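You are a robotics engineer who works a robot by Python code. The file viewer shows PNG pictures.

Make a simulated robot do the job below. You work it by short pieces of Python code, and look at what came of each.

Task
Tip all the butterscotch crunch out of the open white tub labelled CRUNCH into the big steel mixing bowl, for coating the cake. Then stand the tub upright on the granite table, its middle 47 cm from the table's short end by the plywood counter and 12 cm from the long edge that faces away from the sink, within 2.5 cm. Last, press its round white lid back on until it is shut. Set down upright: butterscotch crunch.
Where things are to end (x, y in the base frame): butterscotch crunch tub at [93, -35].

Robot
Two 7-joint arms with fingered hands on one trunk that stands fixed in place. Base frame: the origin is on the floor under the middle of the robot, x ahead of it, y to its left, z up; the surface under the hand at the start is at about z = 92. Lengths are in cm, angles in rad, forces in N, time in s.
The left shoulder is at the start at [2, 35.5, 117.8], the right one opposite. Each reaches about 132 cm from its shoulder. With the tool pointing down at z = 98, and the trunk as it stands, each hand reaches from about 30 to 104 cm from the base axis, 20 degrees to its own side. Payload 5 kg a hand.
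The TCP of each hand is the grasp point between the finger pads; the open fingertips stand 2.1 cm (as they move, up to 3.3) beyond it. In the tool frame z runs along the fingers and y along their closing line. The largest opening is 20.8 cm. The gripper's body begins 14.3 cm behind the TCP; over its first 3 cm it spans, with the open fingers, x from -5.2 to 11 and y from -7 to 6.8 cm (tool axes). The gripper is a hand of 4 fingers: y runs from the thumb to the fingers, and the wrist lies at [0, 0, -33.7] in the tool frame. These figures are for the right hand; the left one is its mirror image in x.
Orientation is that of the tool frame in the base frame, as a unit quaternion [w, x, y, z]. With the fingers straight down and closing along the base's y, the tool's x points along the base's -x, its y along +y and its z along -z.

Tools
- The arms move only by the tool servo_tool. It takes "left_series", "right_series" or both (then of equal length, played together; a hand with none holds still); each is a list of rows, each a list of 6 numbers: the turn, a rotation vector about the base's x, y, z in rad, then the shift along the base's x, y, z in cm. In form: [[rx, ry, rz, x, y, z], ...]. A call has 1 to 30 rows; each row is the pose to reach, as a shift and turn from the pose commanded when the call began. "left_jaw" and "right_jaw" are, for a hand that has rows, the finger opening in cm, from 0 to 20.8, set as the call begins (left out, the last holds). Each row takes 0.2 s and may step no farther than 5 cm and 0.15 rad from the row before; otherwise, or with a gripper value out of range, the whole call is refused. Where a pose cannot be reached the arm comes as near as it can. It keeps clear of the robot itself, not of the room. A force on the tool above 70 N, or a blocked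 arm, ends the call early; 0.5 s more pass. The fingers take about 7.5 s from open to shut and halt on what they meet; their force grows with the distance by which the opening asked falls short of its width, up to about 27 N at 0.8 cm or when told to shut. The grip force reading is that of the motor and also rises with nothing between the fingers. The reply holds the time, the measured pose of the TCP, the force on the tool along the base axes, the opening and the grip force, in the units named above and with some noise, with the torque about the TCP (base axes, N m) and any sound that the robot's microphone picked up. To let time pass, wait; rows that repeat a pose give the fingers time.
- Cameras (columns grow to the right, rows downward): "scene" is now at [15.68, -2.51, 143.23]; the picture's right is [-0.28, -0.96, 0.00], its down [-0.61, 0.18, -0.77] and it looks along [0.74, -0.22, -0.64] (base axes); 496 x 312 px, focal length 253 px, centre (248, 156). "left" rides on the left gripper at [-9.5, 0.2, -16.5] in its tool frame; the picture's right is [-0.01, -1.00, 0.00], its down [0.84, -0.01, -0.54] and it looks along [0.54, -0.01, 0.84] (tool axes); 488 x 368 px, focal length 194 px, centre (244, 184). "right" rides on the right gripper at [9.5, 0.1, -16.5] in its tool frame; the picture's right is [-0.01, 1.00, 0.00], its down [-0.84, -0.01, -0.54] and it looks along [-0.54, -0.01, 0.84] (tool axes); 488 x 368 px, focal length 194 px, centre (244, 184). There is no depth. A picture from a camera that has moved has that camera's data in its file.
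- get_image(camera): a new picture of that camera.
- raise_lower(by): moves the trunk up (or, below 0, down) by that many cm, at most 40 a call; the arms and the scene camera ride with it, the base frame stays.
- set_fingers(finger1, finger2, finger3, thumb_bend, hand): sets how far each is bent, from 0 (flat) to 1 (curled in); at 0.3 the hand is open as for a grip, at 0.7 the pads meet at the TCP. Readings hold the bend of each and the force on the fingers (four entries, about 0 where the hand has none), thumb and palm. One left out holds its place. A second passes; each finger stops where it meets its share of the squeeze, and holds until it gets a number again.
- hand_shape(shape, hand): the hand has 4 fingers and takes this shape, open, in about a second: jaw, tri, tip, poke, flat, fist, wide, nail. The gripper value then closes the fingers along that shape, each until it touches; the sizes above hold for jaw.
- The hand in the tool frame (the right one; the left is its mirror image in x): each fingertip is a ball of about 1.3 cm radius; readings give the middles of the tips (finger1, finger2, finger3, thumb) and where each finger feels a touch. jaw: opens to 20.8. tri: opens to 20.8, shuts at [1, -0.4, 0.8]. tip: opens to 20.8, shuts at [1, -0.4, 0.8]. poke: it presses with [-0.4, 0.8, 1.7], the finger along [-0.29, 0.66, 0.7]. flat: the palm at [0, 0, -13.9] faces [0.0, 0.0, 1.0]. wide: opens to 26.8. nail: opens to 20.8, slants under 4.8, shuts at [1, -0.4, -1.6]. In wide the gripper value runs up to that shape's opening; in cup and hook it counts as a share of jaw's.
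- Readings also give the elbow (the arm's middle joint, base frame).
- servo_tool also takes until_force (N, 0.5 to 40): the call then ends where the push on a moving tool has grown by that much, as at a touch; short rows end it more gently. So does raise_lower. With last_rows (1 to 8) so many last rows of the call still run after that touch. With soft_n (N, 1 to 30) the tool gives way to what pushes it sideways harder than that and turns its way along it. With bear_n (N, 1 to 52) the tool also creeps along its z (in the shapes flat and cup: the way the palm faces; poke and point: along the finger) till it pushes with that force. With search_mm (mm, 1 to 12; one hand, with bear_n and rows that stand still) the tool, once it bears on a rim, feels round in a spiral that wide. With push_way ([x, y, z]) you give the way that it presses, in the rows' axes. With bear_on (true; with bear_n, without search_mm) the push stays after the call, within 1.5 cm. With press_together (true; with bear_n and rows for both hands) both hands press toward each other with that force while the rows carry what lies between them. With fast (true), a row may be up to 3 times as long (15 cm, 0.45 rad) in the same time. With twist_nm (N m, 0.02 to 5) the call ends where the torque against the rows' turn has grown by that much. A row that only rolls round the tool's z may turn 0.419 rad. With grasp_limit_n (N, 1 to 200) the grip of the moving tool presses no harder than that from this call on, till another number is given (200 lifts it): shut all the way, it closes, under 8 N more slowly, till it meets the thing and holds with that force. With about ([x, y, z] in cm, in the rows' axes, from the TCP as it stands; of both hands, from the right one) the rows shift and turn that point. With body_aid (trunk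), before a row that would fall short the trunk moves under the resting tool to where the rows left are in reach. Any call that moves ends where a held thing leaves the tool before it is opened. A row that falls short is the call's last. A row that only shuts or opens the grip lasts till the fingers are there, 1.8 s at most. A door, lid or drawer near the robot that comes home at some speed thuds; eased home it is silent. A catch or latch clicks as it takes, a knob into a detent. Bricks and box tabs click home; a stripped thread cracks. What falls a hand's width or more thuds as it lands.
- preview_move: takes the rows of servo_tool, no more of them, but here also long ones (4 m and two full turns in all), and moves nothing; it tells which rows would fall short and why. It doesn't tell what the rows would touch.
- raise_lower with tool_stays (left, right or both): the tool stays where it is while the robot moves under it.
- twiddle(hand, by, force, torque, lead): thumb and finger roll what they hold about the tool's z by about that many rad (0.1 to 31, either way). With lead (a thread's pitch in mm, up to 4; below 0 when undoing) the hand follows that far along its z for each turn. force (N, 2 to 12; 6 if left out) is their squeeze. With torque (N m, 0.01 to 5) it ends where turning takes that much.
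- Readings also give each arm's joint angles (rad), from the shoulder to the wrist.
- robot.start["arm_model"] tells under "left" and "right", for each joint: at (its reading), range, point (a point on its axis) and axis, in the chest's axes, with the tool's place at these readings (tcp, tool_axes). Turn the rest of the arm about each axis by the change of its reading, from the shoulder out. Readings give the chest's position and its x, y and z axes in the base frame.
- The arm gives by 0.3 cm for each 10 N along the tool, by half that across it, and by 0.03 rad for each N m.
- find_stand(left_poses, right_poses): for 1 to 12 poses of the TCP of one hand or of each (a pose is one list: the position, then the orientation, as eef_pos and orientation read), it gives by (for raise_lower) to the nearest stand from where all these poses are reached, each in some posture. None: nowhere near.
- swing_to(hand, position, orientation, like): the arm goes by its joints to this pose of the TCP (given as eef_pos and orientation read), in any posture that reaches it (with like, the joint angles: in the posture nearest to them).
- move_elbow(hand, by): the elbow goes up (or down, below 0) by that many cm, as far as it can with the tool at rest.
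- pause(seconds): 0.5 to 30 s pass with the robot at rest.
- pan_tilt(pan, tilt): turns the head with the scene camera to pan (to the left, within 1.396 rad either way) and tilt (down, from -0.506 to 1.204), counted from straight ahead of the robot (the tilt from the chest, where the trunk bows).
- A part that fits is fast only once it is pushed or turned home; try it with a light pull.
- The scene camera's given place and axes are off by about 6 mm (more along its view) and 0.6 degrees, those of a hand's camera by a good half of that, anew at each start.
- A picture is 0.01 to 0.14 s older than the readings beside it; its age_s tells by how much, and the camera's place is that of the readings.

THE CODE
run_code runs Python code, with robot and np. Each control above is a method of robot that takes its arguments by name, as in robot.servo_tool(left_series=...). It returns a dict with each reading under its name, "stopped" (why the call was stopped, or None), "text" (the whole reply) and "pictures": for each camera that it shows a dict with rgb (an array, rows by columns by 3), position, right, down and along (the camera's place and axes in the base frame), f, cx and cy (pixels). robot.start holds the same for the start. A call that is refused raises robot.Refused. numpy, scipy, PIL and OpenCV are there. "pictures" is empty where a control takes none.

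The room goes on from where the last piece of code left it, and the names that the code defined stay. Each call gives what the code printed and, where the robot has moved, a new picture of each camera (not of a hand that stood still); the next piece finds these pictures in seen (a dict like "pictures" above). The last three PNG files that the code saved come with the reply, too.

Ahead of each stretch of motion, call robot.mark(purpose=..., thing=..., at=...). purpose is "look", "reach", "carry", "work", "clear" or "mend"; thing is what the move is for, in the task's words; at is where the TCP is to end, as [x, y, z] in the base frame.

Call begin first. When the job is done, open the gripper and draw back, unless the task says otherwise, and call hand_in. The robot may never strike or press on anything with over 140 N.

Request:
begin()

```text
The code runs in /workdir/runs/start0.
time_s: 0.0
left_eef_pos: [56.68, 6.41, 137.61]
left_orientation: [0.001, 0.103, 0.995, 0.0]
left_contact_force: [0.0, 0.2, -1.3]
left_moment: [0.0, 0.07, 0.02]
left_gripper_width: 20.76
left_finger_force: 0.1
left_shape: jaw
left_bend: [0.3, 0.3, 0.3, 0.3]
left_finger forces: [0.0, 0.1, 0.1, 0.0, 0.0, 0.1]
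left_fingertips: [[-2.86, 11.64, 0.78], [2.88, 11.69, 0.79], [2.92, -11.66, 0.77], [-2.87, -11.7, 0.82]]
left_joint angles: [2.241, 0.262, -1.403, 1.326, -0.972, 2.011, -0.52]
left_elbow: [40.93, 44.93, 149.3]
right_eef_pos: [57.59, -35.2, 130.49]
right_orientation: [0.0, 0.104, 0.995, 0.0]
right_contact_force: [-1.1, 0.0, 0.2]
right_moment: [-0.04, 0.04, 0.0]
right_gripper_width: 20.76
right_finger_force: 0.1
right_shape: jaw
right_bend: [0.3, 0.3, 0.3, 0.3]
right_finger forces: [0.1, 0.0, 0.0, 0.1, 0.1, 0.1]
right_fingertips: [[2.89, 11.59, 0.9], [-2.92, 11.57, 0.87], [-2.91, -11.63, 0.97], [2.82, -11.64, 0.8]]
right_joint angles: [-0.433, 2.478, 0.918, 1.642, 2.395, -1.709, -0.623]
right_elbow: [21.57, -64.82, 154.81]
trunk travel left (down, up): [-55.6, 6.5]
chest position: [0.09, -0.07, 117.72]
chest axes: [[1.0, 0.0, -0.0014], [0.0, 1.0, 0.0], [0.0014, 0.0, 1.0]]
head pan, tilt: [-0.284, 0.693]
at 0 s; pictures: scene, right, left
```

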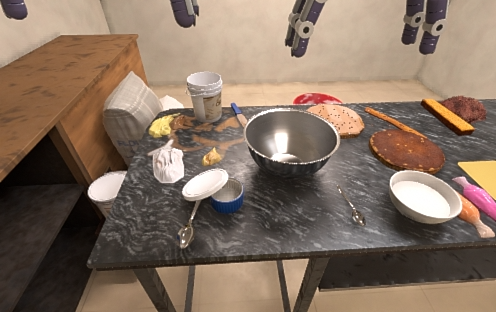

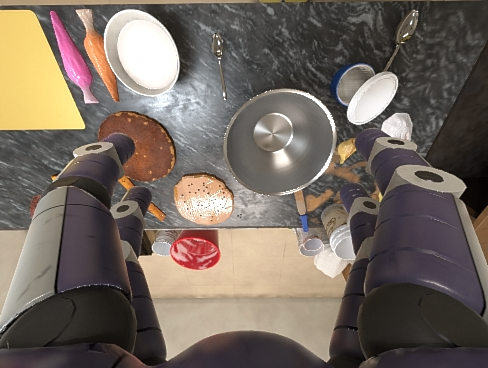

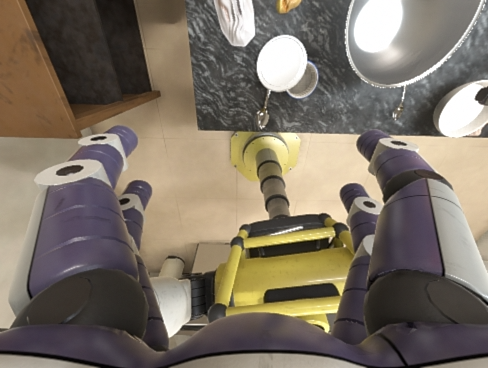

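```python
from PIL import Image
import json
S=robot.start
print(S.keys())
for k,p in S['pictures'].items():
    print(k,{a:(np.round(b,3).tolist() if a!='rgb' else b.shape) for a,b in p.items()})
    Image.fromarray(p['rgb']).resize((p['rgb'].shape[1]*3,p['rgb'].shape[0]*3),Image.LANCZOS).save(f's0_{k}.png')
print(S['arm_model'])
```

```text
dict_keys(['stopped', 'text', 'time_s', 'left_eef_pos', 'left_orientation', 'left_contact_force', 'left_moment', 'left_gripper_width', 'left_finger_force', 'left_shape', 'left_bend', 'left_finger forces', 'left_fingertips', 'left_joint angles', 'left_elbow', 'right_eef_pos', 'right_orientation', 'right_contact_force', 'right_moment', 'right_gripper_width', 'right_finger_force', 'right_shape', 'right_bend', 'right_finger forces', 'right_fingertips', 'right_joint angles', 'right_elbow', 'trunk travel left (down, up)', 'chest position', 'chest axes', 'head pan, tilt', 'pictures', 'arm_model'])
scene {'position': [15.68, -2.51, 143.23], 'right': [-0.28, -0.96, 0.0], 'down': [-0.612, 0.179, -0.77], 'along': [0.739, -0.216, -0.638], 'f': 252.8, 'cx': 248.0, 'cy': 156.0, 'age_s': 0.052, 'rgb': (312, 496, 3)}
right {'position': [48.34, -33.19, 146.94], 'right': [0.222, 0.975, -0.0], 'down': [0.821, -0.186, 0.54], 'along': [0.527, -0.12, -0.842], 'f': 194.3, 'cx': 244.0, 'cy': 184.0, 'age_s': 0.045, 'rgb': (368, 488, 3)}
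left {'position': [66.0, 4.72, 154.25], 'right': [-0.192, -0.981, -0.0], 'down': [-0.826, 0.161, 0.54], 'along': [-0.53, 0.104, -0.842], 'f': 194.3, 'cx': 244.0, 'cy': 184.0, 'age_s': 0.045, 'rgb': (368, 488, 3)}
{'left': {'at': [2.241, 0.26232, -1.4029, 1.32662, -0.97145, 2.00992, -0.51958], 'range': [[-1.15192, 2.96706], [-0.40143, 2.56563], [-2.56563, 2.56563], [0.03491, 2.51327], [-2.86234, 2.86234], [-2.00713, 2.00713], [-3.00197, 3.00197]], 'point': [[2.0, 26.86, 0.0], [2.0, 35.53, 0.0], [13.57, 39.5, 9.17], [40.93, 45.21, 31.65], [47.74, 34.04, 39.97], [56.6, 6.49, 53.6], [56.61, 6.49, 48.1]], 'axis': [[0.0, -1.0, 0.0], [-0.6212, 0.0, 0.7837], [-0.7569, -0.2594, -0.5999], [0.6464, -0.1613, -0.7458], [-0.2768, 0.8612, -0.4262], [0.9517, 0.3069, 0.0021], [-0.0023, 0.0004, 1.0]], 'slides': [False, False, False, False, False, False, False], 'tcp': [56.67, 6.48, 19.88], 'tool_axes': [[-0.9785, 0.2062, -0.0024], [0.2062, 0.9785, 0.0], [0.0023, -0.0004, -1.0]]}, 'right': {'at': [-0.43197, 2.47802, 0.91839, 1.64148, 2.39424, -1.70938, -0.62273], 'range': [[-1.15192, 2.96706], [-0.40143, 2.56563], [-2.56563, 2.56563], [0.03491, 2.51327], [-2.86234, 2.86234], [-2.00713, 2.00713], [-3.00197, 3.00197]], 'point': [[2.0, -26.86, 0.0], [2.0, -35.53, 0.0], [7.05, -44.95, 10.94], [21.62, -64.6, 37.16], [34.05, -56.66, 41.96], [57.44, -35.29, 46.41], [57.44, -35.29, 40.91]], 'axis': [[0.0, -1.0, 0.0], [-0.9081, 0.0, 0.4187], [0.3299, -0.616, 0.7154], [-0.565, 0.4783, 0.6723], [0.7311, 0.6679, 0.1392], [0.6744, -0.7384, 0.001], [0.0015, 0.0, -1.0]], 'slides': [False, False, False, False, False, False, False], 'tcp': [57.49, -35.29, 12.7], 'tool_axes': [[-0.9785, 0.2064, -0.0015], [0.2064, 0.9785, 0.0003], [0.0015, 0.0, -1.0]]}}
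at 0 s; pictures: s0_scene.png, s0_right.png, s0_left.png
```

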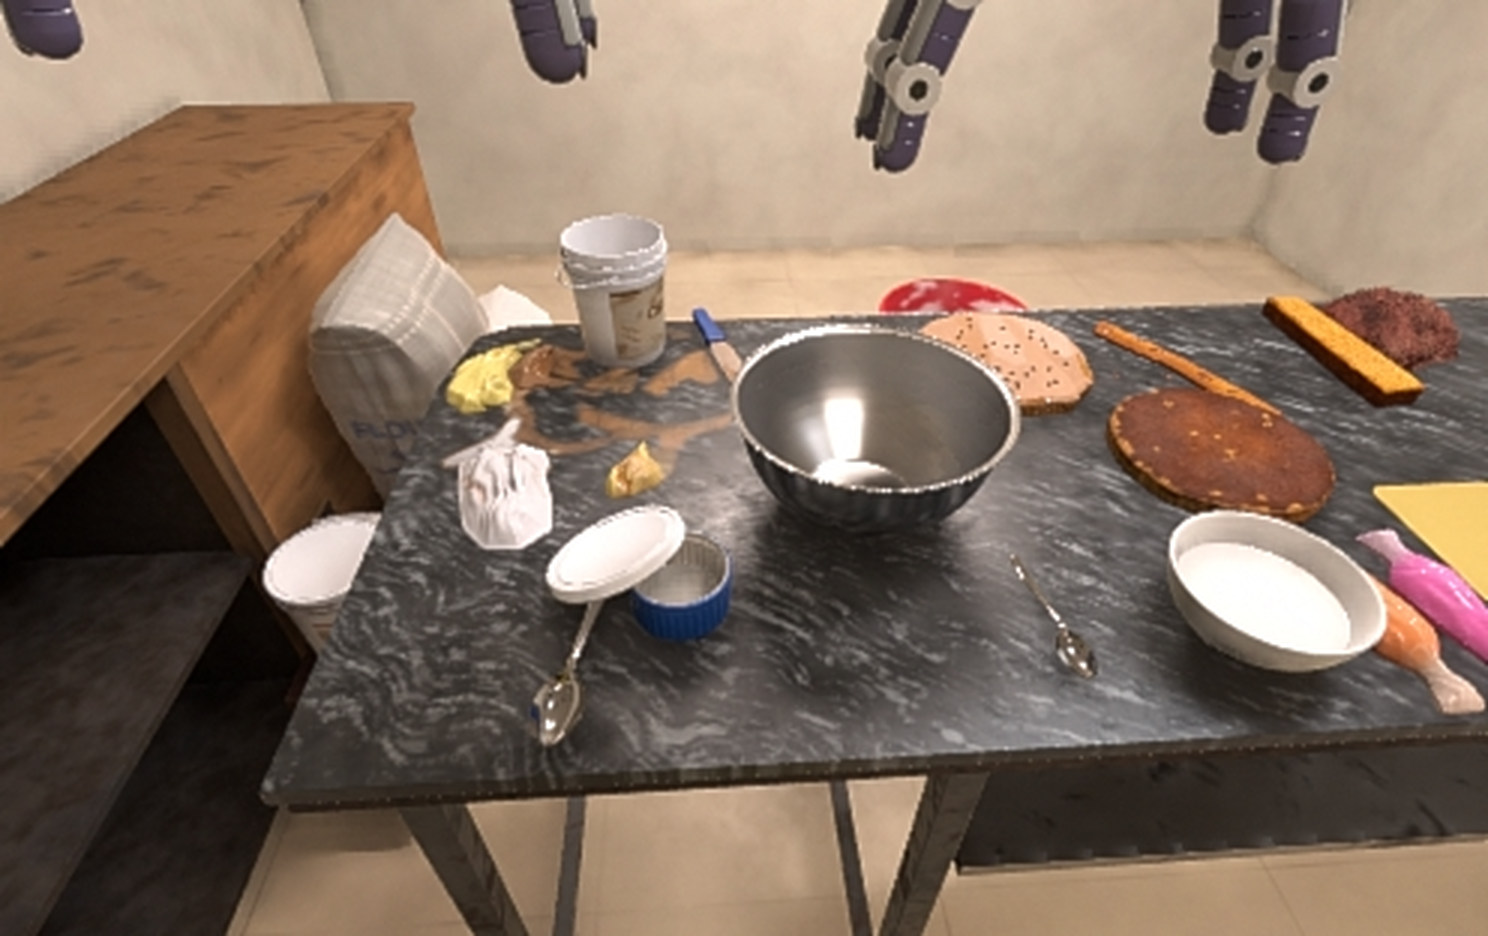

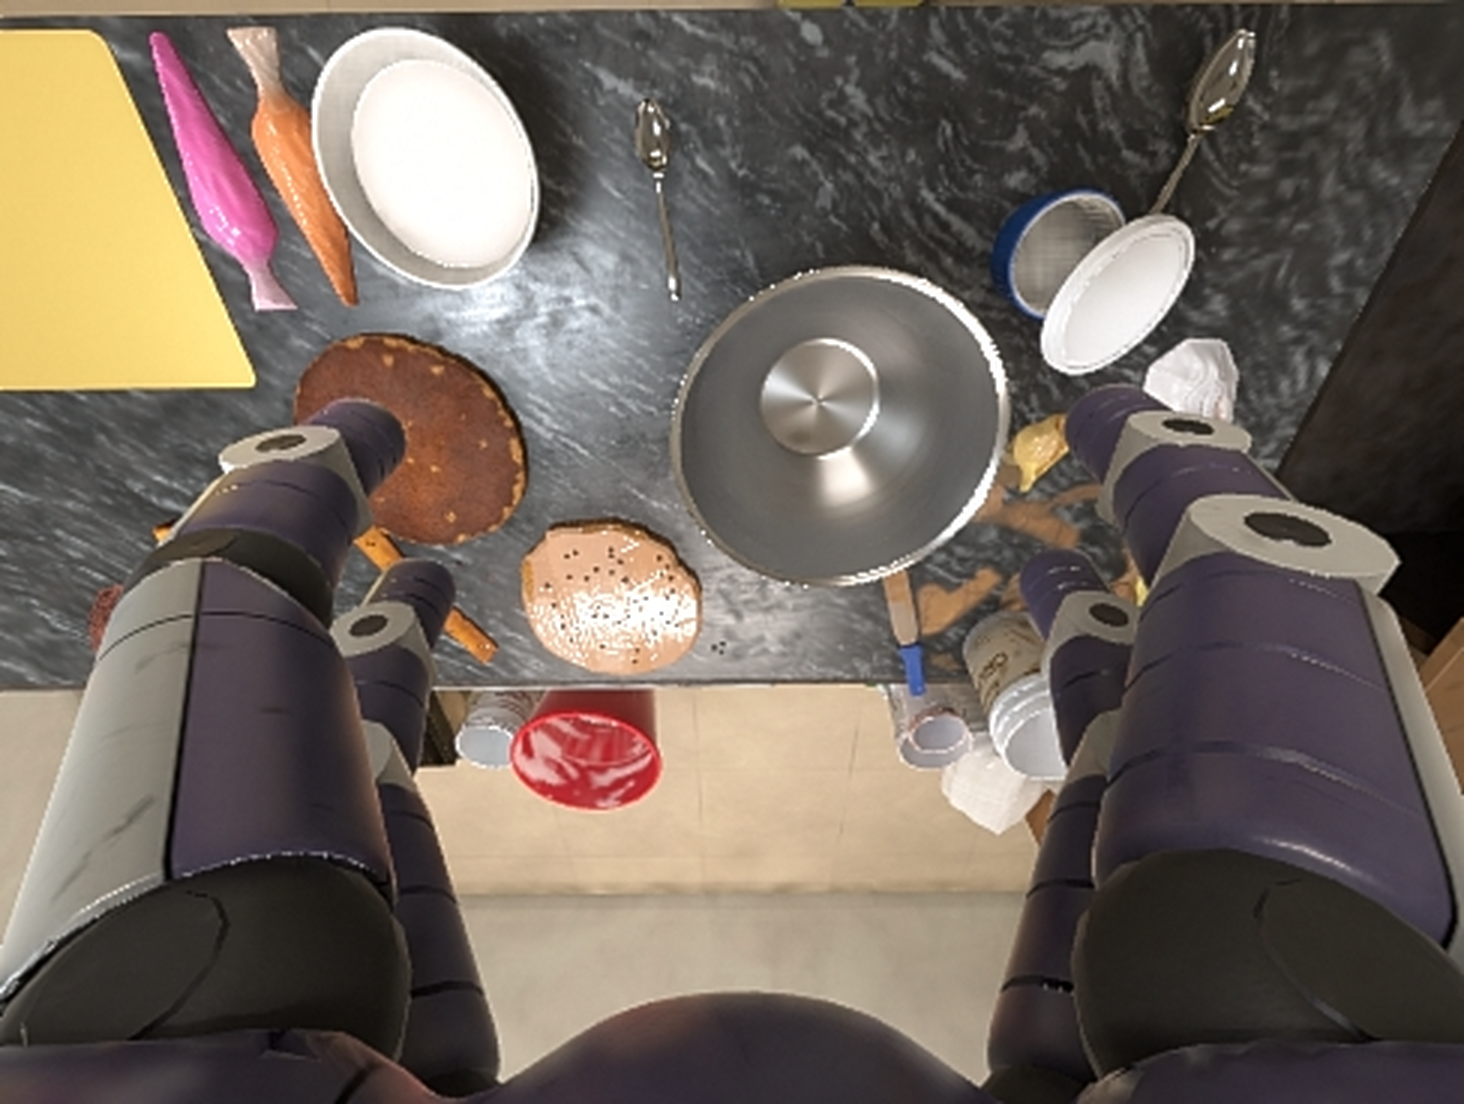

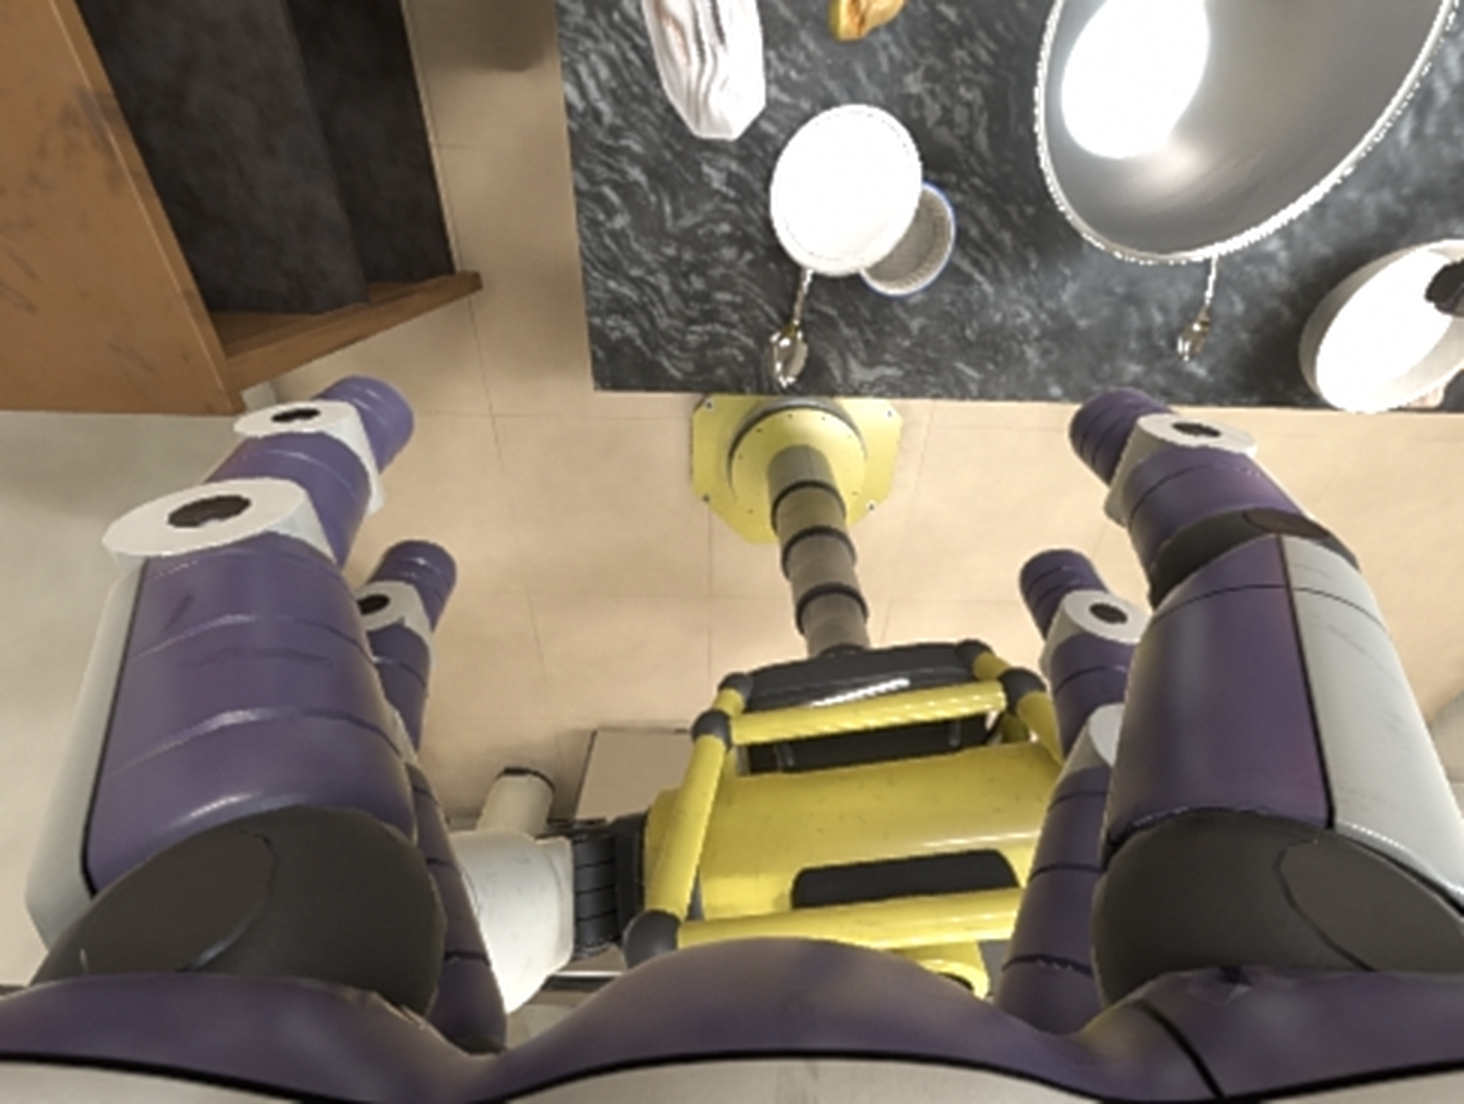

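```python
import cv2
from scipy.spatial.transform import Rotation as Rot
def snap(cam,n=6):
    ims=[]
    for i in range(n):
        r=robot.get_image(camera=cam); p=r['pictures'][cam]; ims.append(p['rgb'].astype(float))
    p=dict(p); p['rgb']=np.clip(np.mean(ims,0),0,255).astype(np.uint8); return p
def ray(p,u,v):
    d=np.array(p['along'])+np.array(p['right'])*(u-p['cx'])/p['f']+np.array(p['down'])*(v-p['cy'])/p['f']
    return np.array(p['position'],float),d/np.linalg.norm(d)
def onz(p,u,v,z):
    o,d=ray(p,u,v); return o+d*(z-o[2])/d[2]
def proj(p,X):
    X=np.atleast_2d(np.array(X,float))-np.array(p['position'])
    M=np.array([p['right'],p['down'],p['along']],float)
    c=X@np.linalg.inv(M)
    return np.c_[p['cx']+p['f']*c[:,0]/c[:,2],p['cy']+p['f']*c[:,1]/c[:,2]]
def tri(*obs):
    A=np.zeros((3,3));b=np.zeros(3)
    for p,u,v in obs:
        o,d=ray(p,u,v);M=np.eye(3)-np.outer(d,d);A+=M;b+=M@o
    X=np.linalg.solve(A,b)
    return X,[float(np.linalg.norm(np.cross(X-ray(p,u,v)[0],ray(p,u,v)[1]))) for p,u,v in obs]
def crop(p,u0,v0,u1,v1,s,name,curves=(),grid=10):
    im=cv2.resize(p['rgb'][v0:v1,u0:u1],None,fx=s,fy=s,interpolation=cv2.INTER_CUBIC).copy()
    if grid:
        for u in range((u0//grid+1)*grid,u1,grid):
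            x=int((u-u0)*s); cv2.line(im,(x,0),(x,8),(0,255,0),1); cv2.putText(im,str(u),(x-12,20),0,0.38,(0,255,0),1)
            for v in range((v0//grid+1)*grid,v1,grid):
                cv2.circle(im,(x,int((v-v0)*s)),1,(0,255,0),-1)
        for v in range((v0//grid+1)*grid,v1,grid):
            y=int((v-v0)*s); cv2.line(im,(0,y),(8,y),(0,255,0),1); cv2.putText(im,str(v),(10,y+4),0,0.38,(0,255,0),1)
    for C,col in curves:
        for u,v in proj(p,C):
            if abs(u)<3000 and abs(v)<3000: cv2.circle(im,(int(round((u-u0)*s)),int(round((v-v0)*s))),1,col,-1)
    Image.fromarray(im).save(name)
P0={c:snap(c) for c in ['scene','right','left']}
crop(P0['scene'],165,60,255,135,12,'a.png')
crop(P0['right'],290,185,380,280,10,'b.png')
crop(P0['scene'],170,155,260,225,12,'c.png')
print(robot.get_image(camera='scene')['text'])
```

```text
taken
at 0 s; pictures: a.png, b.png, c.png
```

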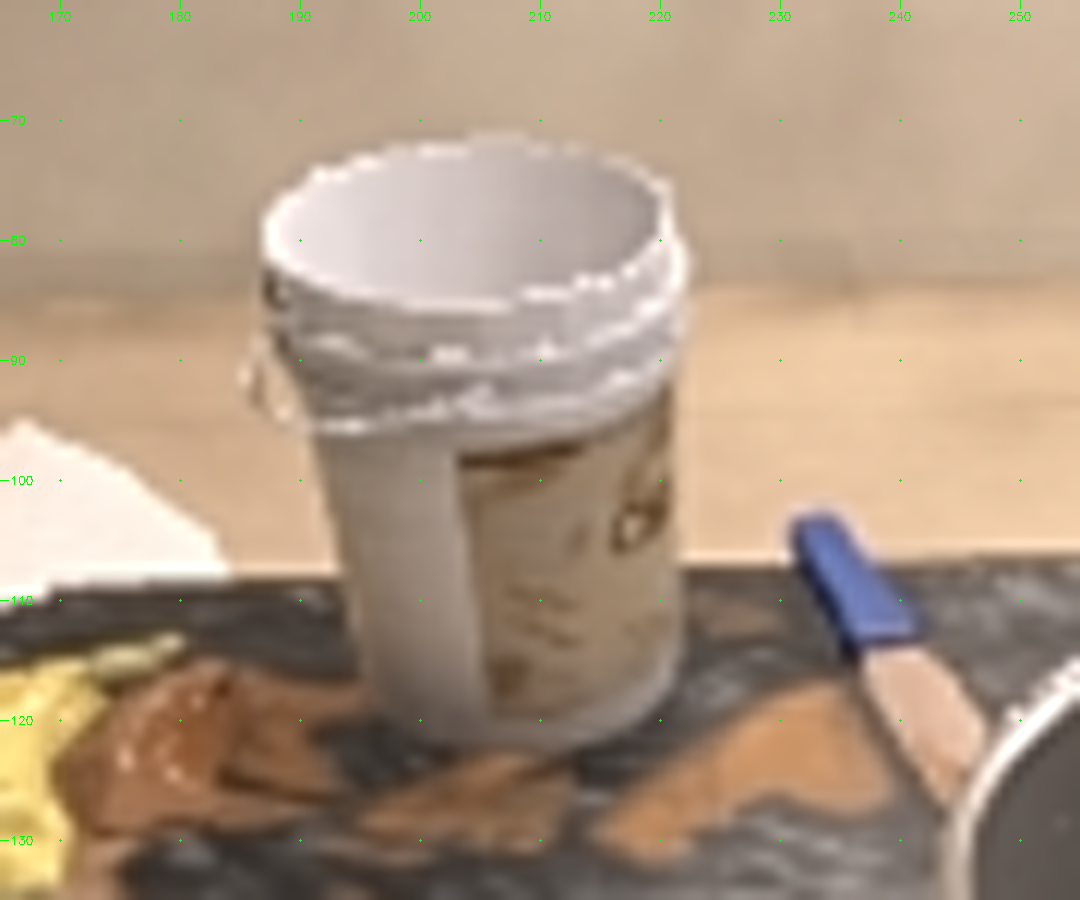

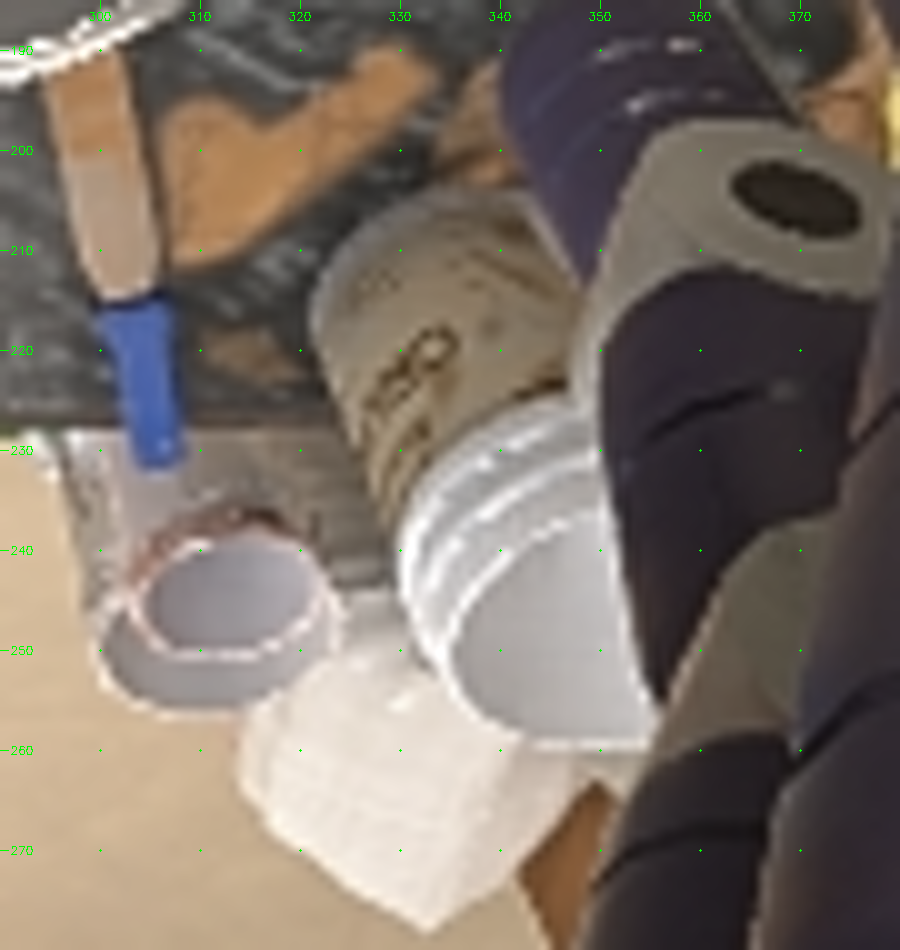

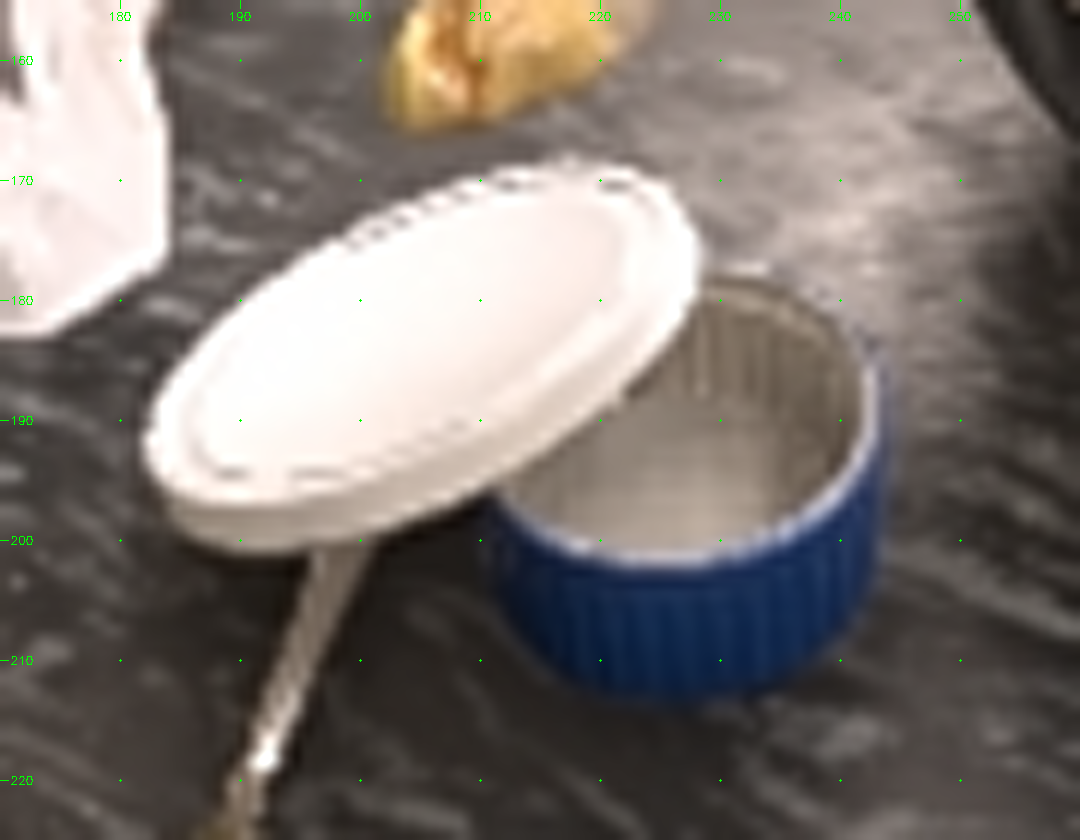

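```python
crop(P0['right'],320,50,410,135,11,'a.png')
crop(P0['left'],245,25,330,110,11,'b.png')
sc,rt,lf=P0['scene'],P0['right'],P0['left']
print('table corner',tri((sc,263/3,795/3),(lf,596/3,389/3)))
print('spoon tip',tri((sc,547/3,744/3),(rt,1248/3,31/3),(lf,785/3,388/3)))
print('small spoon tip',tri((sc,1093/3,677/3),(rt,648/3,98/3),(lf,1184/3,361/3)))
print('small spoon end',tri((sc,1014/3,555/3),(rt,675/3,300/3)))
print('knife end',tri((sc,233,103),(rt,305.5,232)))
print('board',tri((sc,1376/3,488/3),(rt,254/3,386/3)))
for n,(u,v) in dict(nl=(263,795),nr=(1480,725),fl=(490,326),fr=(1480,298),l=(400,480)).items(): print(n,onz(sc,u/3,v/3,92))
for n,(u,v) in dict(f1=(450,685),f2=(900,683),n1=(100,12),n2=(1400,5),l1=(1280,470),l2=(1460,130)).items(): print(n,onz(rt,u/3,v/3,92))
for n,(u,v) in dict(c=(596,389),l=(556,0),n=(1300,408)).items(): print(n,onz(lf,u/3,v/3,92))
```

```text
table corner (array([50.14690138, 22.53882508, 92.01494591]), [0.21356239250787187, 0.21356239250787043])
spoon tip (array([47.37315567,  2.84993189, 94.29660927]), [0.27407284401768334, 0.538878803753004, 0.33403693346320434])
small spoon tip (array([ 41.78546623, -38.12082458,  93.08851302]), [0.24807364717789826, 0.3827345500917805, 0.3280368519205003])
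small spoon end (array([ 55.87544979, -40.19778297,  92.07599121]), [0.17877426037444794, 0.17877426037446525])
knife end (array([107.80904573, -22.73614171,  93.87462856]), [0.34055460347237154, 0.340554603472379])
board (array([ 54.39898057, -81.96222615,  91.24893087]), [0.27778951017813586, 0.2777895101781567])
nl [50.15272692 22.31497352 92.        ]
nr [ 30.46839171 -64.43738089  92.        ]
fl [113.97078011   4.97934531  92.        ]
fr [  82.19368628 -133.19087093   92.        ]
l [83.15979007 15.01300934 92.        ]
f1 [ 94.74766616 -81.69205202  92.        ]
f2 [107.43390465 -24.09118303  92.        ]
n1 [ 28.93150199 -74.33442855  92.        ]
n2 [48.75498965 14.54964859 92.        ]
l1 [85.40559586 16.06138597 92.        ]
l2 [57.65126795 21.72531049 92.        ]
c [50.08412816 22.7609983  92.        ]
l [80.30096347 16.1076139  92.        ]
n [ 33.31340182 -52.21763242  92.        ]
at 0 s; pictures: a.png, b.png
```

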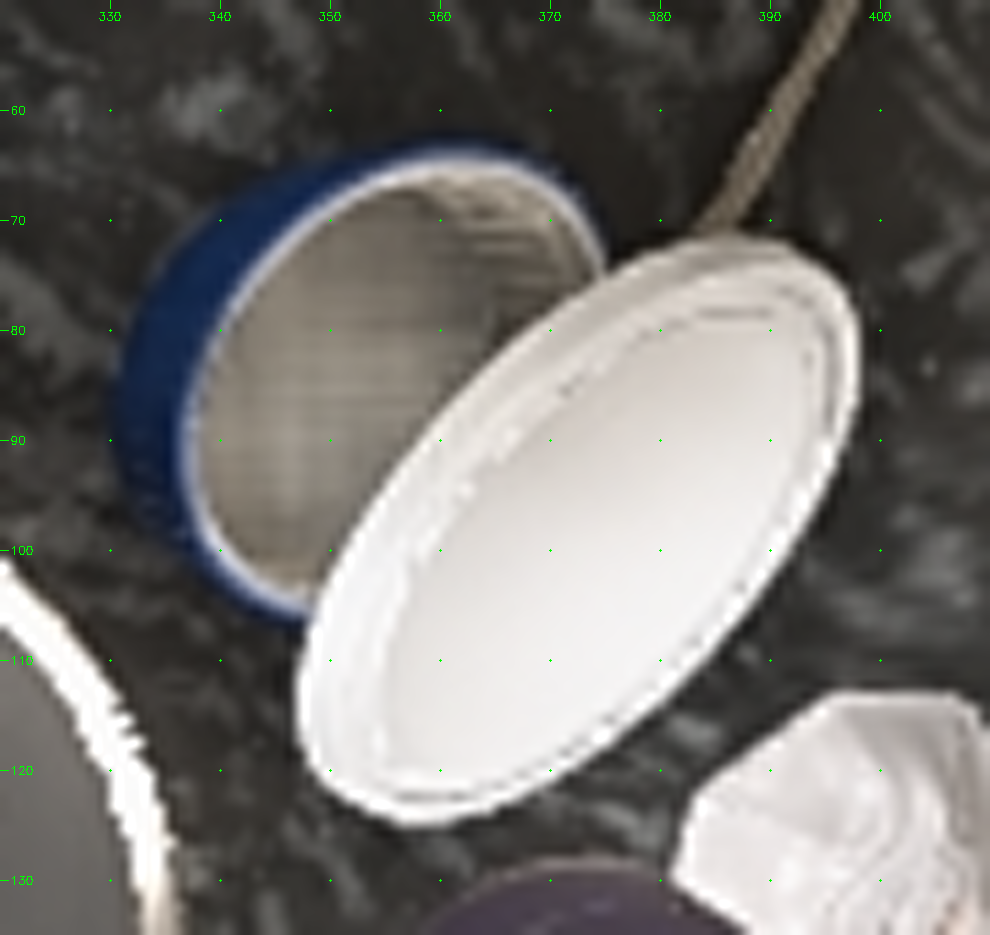

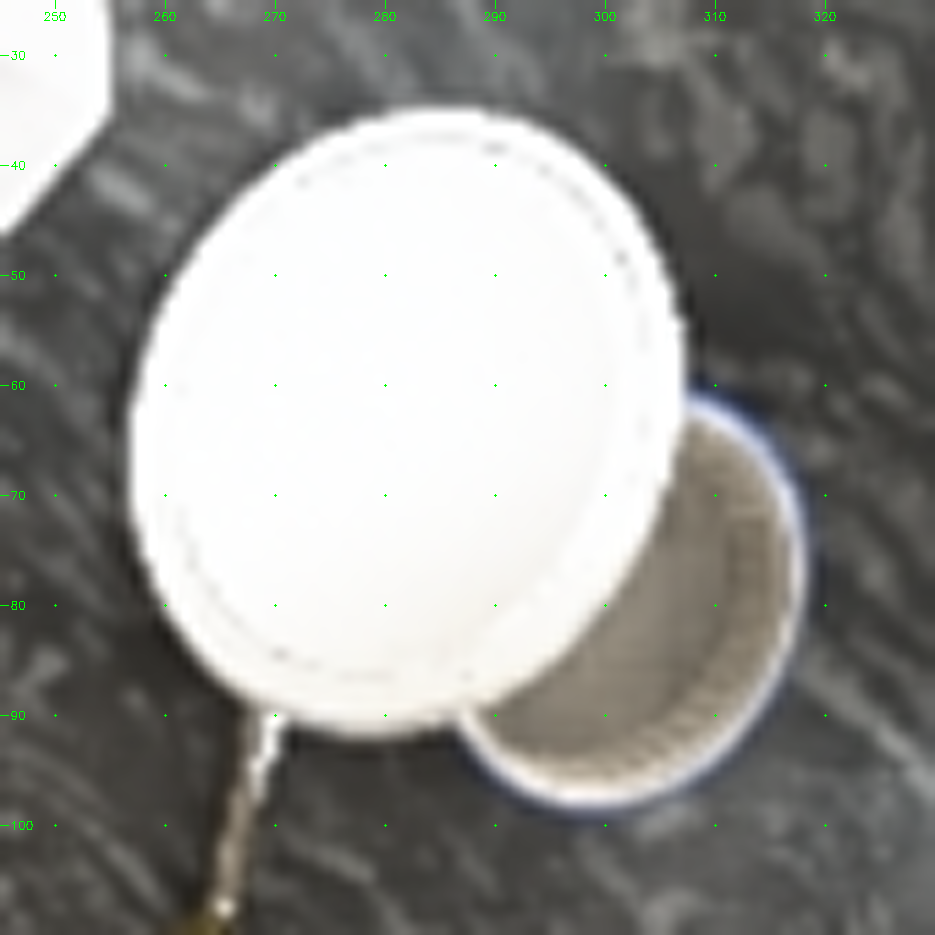

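```python
from scipy.optimize import least_squares
from scipy.spatial import ConvexHull
def circ(c,n,r,N=120):
    n=np.array(n,float);n/=np.linalg.norm(n);a=np.cross(n,[1,0,0.01]);a/=np.linalg.norm(a);b=np.cross(n,a)
    t=np.linspace(0,2*np.pi,N,endpoint=False);return np.array(c)+r*(np.outer(np.cos(t),a)+np.outer(np.sin(t),b))
def hulld(p,X,pts):
    h=ConvexHull(proj(p,X));return (pts@h.equations[:,:2].T+h.equations[:,2]).max(1)
def cp(l,u0,v0,s): return np.array(l,float)/s+[u0,v0]
lid_s=cp([(143,440),(170,380),(240,305),(340,235),(450,183),(560,160),(650,175),(695,225),(700,275),(670,345),(600,420),(500,482),(400,527),(280,553),(200,540),(155,490)],170,155,12)
lid_r=cp([(296,700),(315,595),(380,490),(470,385),(570,297),(660,248),(730,236),(810,258),(855,315),(858,400),(825,495),(760,600),(660,705),(560,778),(430,824),(340,800)],320,50,11)
lid_l=cp([(129,450),(150,330),(210,225),(300,147),(440,106),(560,135),(640,210),(683,330),(672,480),(630,575),(560,660),(470,715),(370,738),(250,700),(170,620),(137,530)],245,25,11)
def lidm(x):
    n=np.array([x[3],x[4],1.]);n/=np.linalg.norm(n)
    return np.r_[circ(x[:3]+n*x[6]/2,n,x[5]),circ(x[:3]-n*x[6]/2,n,x[5])]
f=lambda x:np.r_[hulld(sc,lidm(x),lid_s+x[7:9]),hulld(rt,lidm(x),lid_r+x[9:11]),hulld(lf,lidm(x),lid_l+x[11:13]),x[7:9]*0.1,x[9:]*0.2]
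r=least_squares(f,[63,0,97,0.2,0.5,6,1.2,0,0,0,0,0,0]);LID=r.x;print('lid',np.round(r.x,2),np.std(r.fun));n=np.array([*LID[3:5],1]);n/=np.linalg.norm(n);print(n,np.degrees(np.arccos(n[2])),lidm(LID)[:,2].min(),lidm(LID)[:,2].max())
ram_s=cp([(500,505),(560,550),(660,570),(760,552),(840,500),(880,420),(865,340),(810,287),(740,267)],170,155,12)
ram_r=cp([(310,608),(240,582),(190,510),(182,430),(220,320),(300,222),(400,162),(480,155),(560,190),(605,260)],320,50,11)
ram_l=cp([(690,392),(760,430),(803,520),(803,620),(760,715),(680,790),(590,808),(510,780),(462,725)],245,25,11)
m=lambda x:circ(x[:3],[0,0,1],x[3])
r=least_squares(lambda x:np.r_[hulld(sc,m(x),ram_s+LID[7:9]),hulld(rt,m(x),ram_r+LID[9:11]),hulld(lf,m(x),ram_l+LID[11:13])],[60,-5,97,4]);RAM=r.x;print('ram',np.round(r.x,2),np.std(r.fun))
b_s=np.array([(732,400),(770,347),(850,325),(940,342),(1000,380),(1020,420),(990,470),(890,495),(800,475),(750,440)])/3
b_r=np.array([(671,450),(700,350),(770,288),(860,264),(960,300),(1010,410),(980,505),(900,570),(820,586),(730,560),(685,505)])/3
b_l=np.array([(1055,0),(1035,100),(1050,195),(1100,248),(1170,264),(1260,235),(1350,165),(1420,75)])/3
r=least_squares(lambda x:np.r_[hulld(sc,m(x),b_s+LID[7:9]),hulld(rt,m(x),b_r+LID[9:11]),hulld(lf,m(x),b_l+LID[11:13])],[68,-28,105,13]);BOWL=r.x;print('bowl',np.round(r.x,2),np.std(r.fun))
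print('bowl bottom',onz(rt,820/3,400/3,92.3))
t_s=cp([(263,235),(290,195),(340,165),(420,143),(500,137),(590,150),(650,178),(672,215),(650,260),(590,290),(500,310),(400,310),(310,285)],165,60,12)
t_r=cp([(440,660),(460,595),(520,540),(590,510),(460,710),(540,748),(640,750)],290,185,10)
r=least_squares(lambda x:np.r_[hulld(sc,m(x),t_s+LID[7:9]),hulld(rt,m(x),t_r+LID[9:11])],[100,-10,108,6]);TUB=r.x;print('tub rim',np.round(r.x,2),np.std(r.fun))
tb_s=cp([(365,700),(410,735),(480,752),(560,747),(630,720),(678,675)],165,60,12)
tb_r=cp([(312,330),(325,270),(380,210),(450,183),(510,187)],290,185,10)
m2=lambda x:circ([x[0],x[1],92],[0,0,1],x[2])
r=least_squares(lambda x:np.r_[hulld(sc,m2(x),tb_s+LID[7:9]),hulld(rt,m2(x),tb_r+LID[9:11])],[100,-10,5]);print('tub base',np.round(r.x,2),np.std(r.fun))
for n_,(u,v) in dict(cakeR=(701,600),cakeN=(610,518),cakeF=(620,672),cakeL=(522,590),crumb=(718,648),knifeH=(910,650),knifeB=(895,575),knifeE=(917,695)).items(): print(n_,onz(rt,u/3,v/3,93))
tg=circ([93,-35,92],[0,0,1],5)
crop(rt,150,70,400,270,5,'a.png',[(tg,(255,0,0)),(m(BOWL),(0,255,255)),(m(TUB),(0,255,255))],grid=20)
```

```text
lid [ 64.22  -5.66  90.92   1.18   0.26   6.22   5.89   3.9    6.7  -14.18
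   0.26   1.47  -6.04] 1.9025806799298417
[0.75373604 0.164596   0.6362312 ] 50.4886398486439 84.2537776891615 97.59106060833284
ram [ 59.43 -10.58  93.03   4.61] 0.6651675592370238
bowl [ 68.53 -32.06 100.56  13.99] 1.3744953149576802
bowl bottom [ 67.58043103 -28.97280092  92.3       ]
tub rim [109.83 -13.55 101.76   6.51] 0.6145551018449352
tub base [104.71 -11.78   9.6 ] 2.1404090633906674
cakeR [ 87.74679072 -45.84831699  93.        ]
cakeN [ 75.05078005 -52.53479992  93.        ]
cakeF [ 96.56294831 -58.70914848  93.        ]
cakeL [ 81.80789593 -65.52198527  93.        ]
crumb [ 95.38084218 -45.65634084  93.        ]
knifeH [100.93105867 -22.66240144  93.        ]
knifeB [ 89.15992351 -23.62936478  93.        ]
knifeE [109.04299249 -22.24569001  93.        ]
at 0 s; pictures: a.png
```

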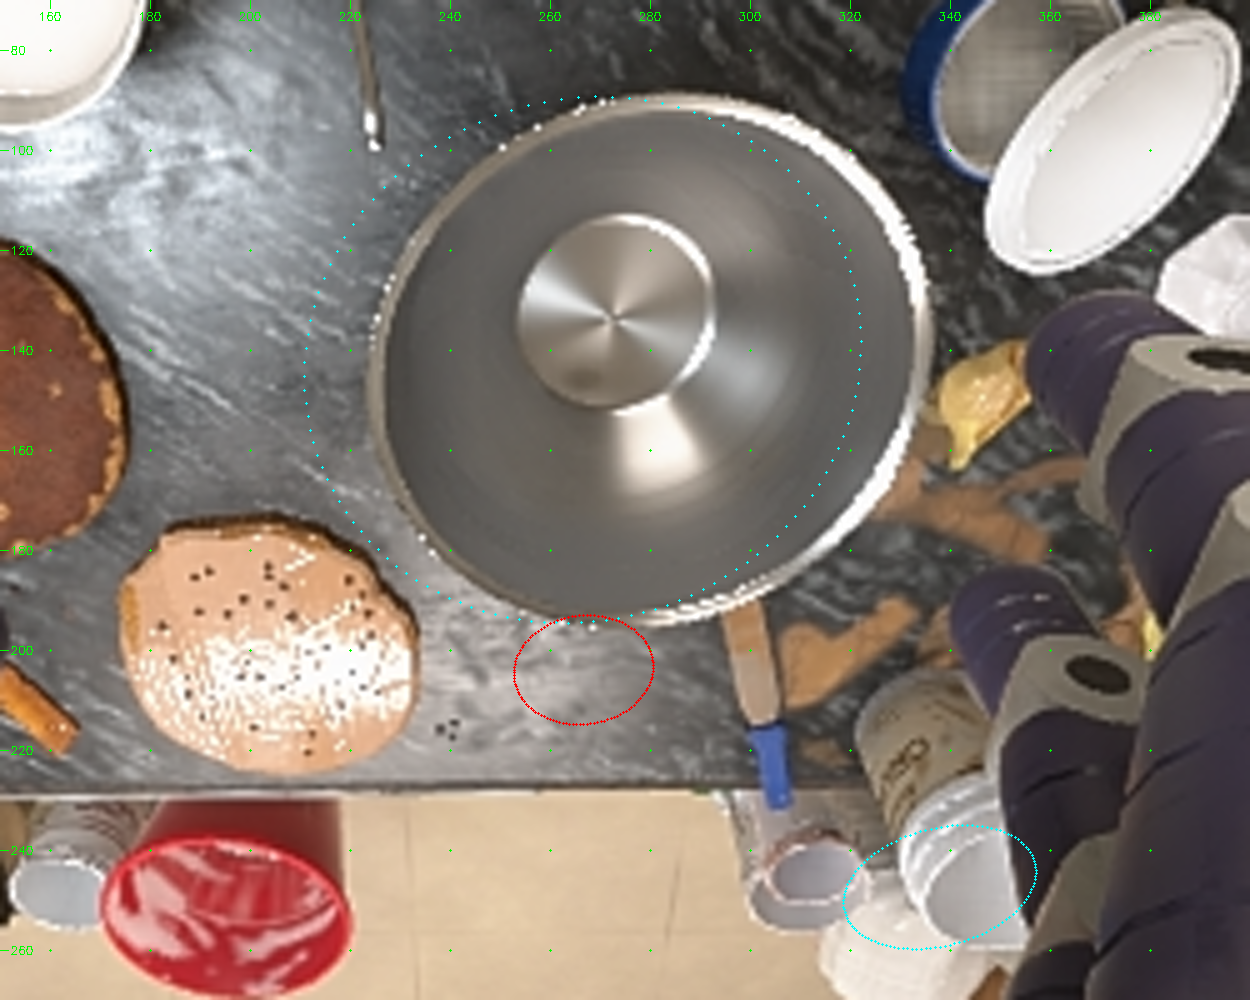

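```python
best=None
for a in [-0.5,0,0.5]:
  for b in [0.2,0.6]:
    r=least_squares(lambda x:f(np.r_[x,np.zeros(6)]),[61,-3,97,a,b,6,1.2])
    if best is None or r.cost<best.cost: best=r
print(best.x,np.std(best.fun))
r=least_squares(f,np.r_[best.x,np.zeros(6)]);LID=r.x;print('lid',np.round(r.x,2),np.std(r.fun));n=np.array([*LID[3:5],1]);n/=np.linalg.norm(n);print(n,np.degrees(np.arccos(n[2])),lidm(LID)[:,2].min(),lidm(LID)[:,2].max())
r=least_squares(lambda x:np.r_[hulld(sc,m(x),ram_s+LID[7:9]),hulld(rt,m(x),ram_r+LID[9:11]),hulld(lf,m(x),ram_l+LID[11:13])],[60,-5,97,4]);RAM=r.x;print('ram',np.round(r.x,2),np.std(r.fun))
r=least_squares(lambda x:np.r_[hulld(sc,m(x),b_s+LID[7:9]),hulld(rt,m(x),b_r+LID[9:11]),hulld(lf,m(x),b_l+LID[11:13])],[68,-28,105,13]);BOWL=r.x;print('bowl',np.round(r.x,2),np.std(r.fun))
r=least_squares(lambda x:np.r_[hulld(sc,m(x),t_s+LID[7:9]),hulld(rt,m(x),t_r+LID[9:11])],[100,-10,108,6]);TUB=r.x;print('tub rim',np.round(r.x,2),np.std(r.fun))
r=least_squares(lambda x:np.r_[hulld(sc,m2(x),tb_s+LID[7:9]),hulld(rt,m2(x),tb_r+LID[9:11])],[100,-10,5]);print('tub base',np.round(r.x,2),np.std(r.fun));TB=r.x
crop(sc,165,60,255,135,12,'a.png',[(m(TUB),(0,0,255)),(m2(TB),(0,255,255))])
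crop(sc,170,155,260,225,12,'b.png',[(lidm(LID),(0,0,255)),(m(RAM),(255,0,0))])
```

```text
[63.29691627 -4.51682527 95.63314369  0.34693763  0.28927224  6.32091936
 -0.94286914] 0.849884619835559
lid [63.43 -4.4  95.15  0.35  0.29  6.39 -0.92 -1.4   0.68 -0.72 -1.37 -0.46
 -1.54] 0.19055446493950326
[0.31653144 0.26480698 0.91087052] 24.374070275887263 92.09587447281908 98.20875755714474
ram [58.9  -9.13 96.44  4.35] 0.24520515748650662
bowl [ 67.3  -29.25 104.04  13.01] 0.5788954770128422
tub rim [102.6  -11.26 107.25   6.04] 0.2539434454126989
tub base [102.55 -11.21   5.04] 0.3156625008869147
at 0 s; pictures: a.png, b.png
```

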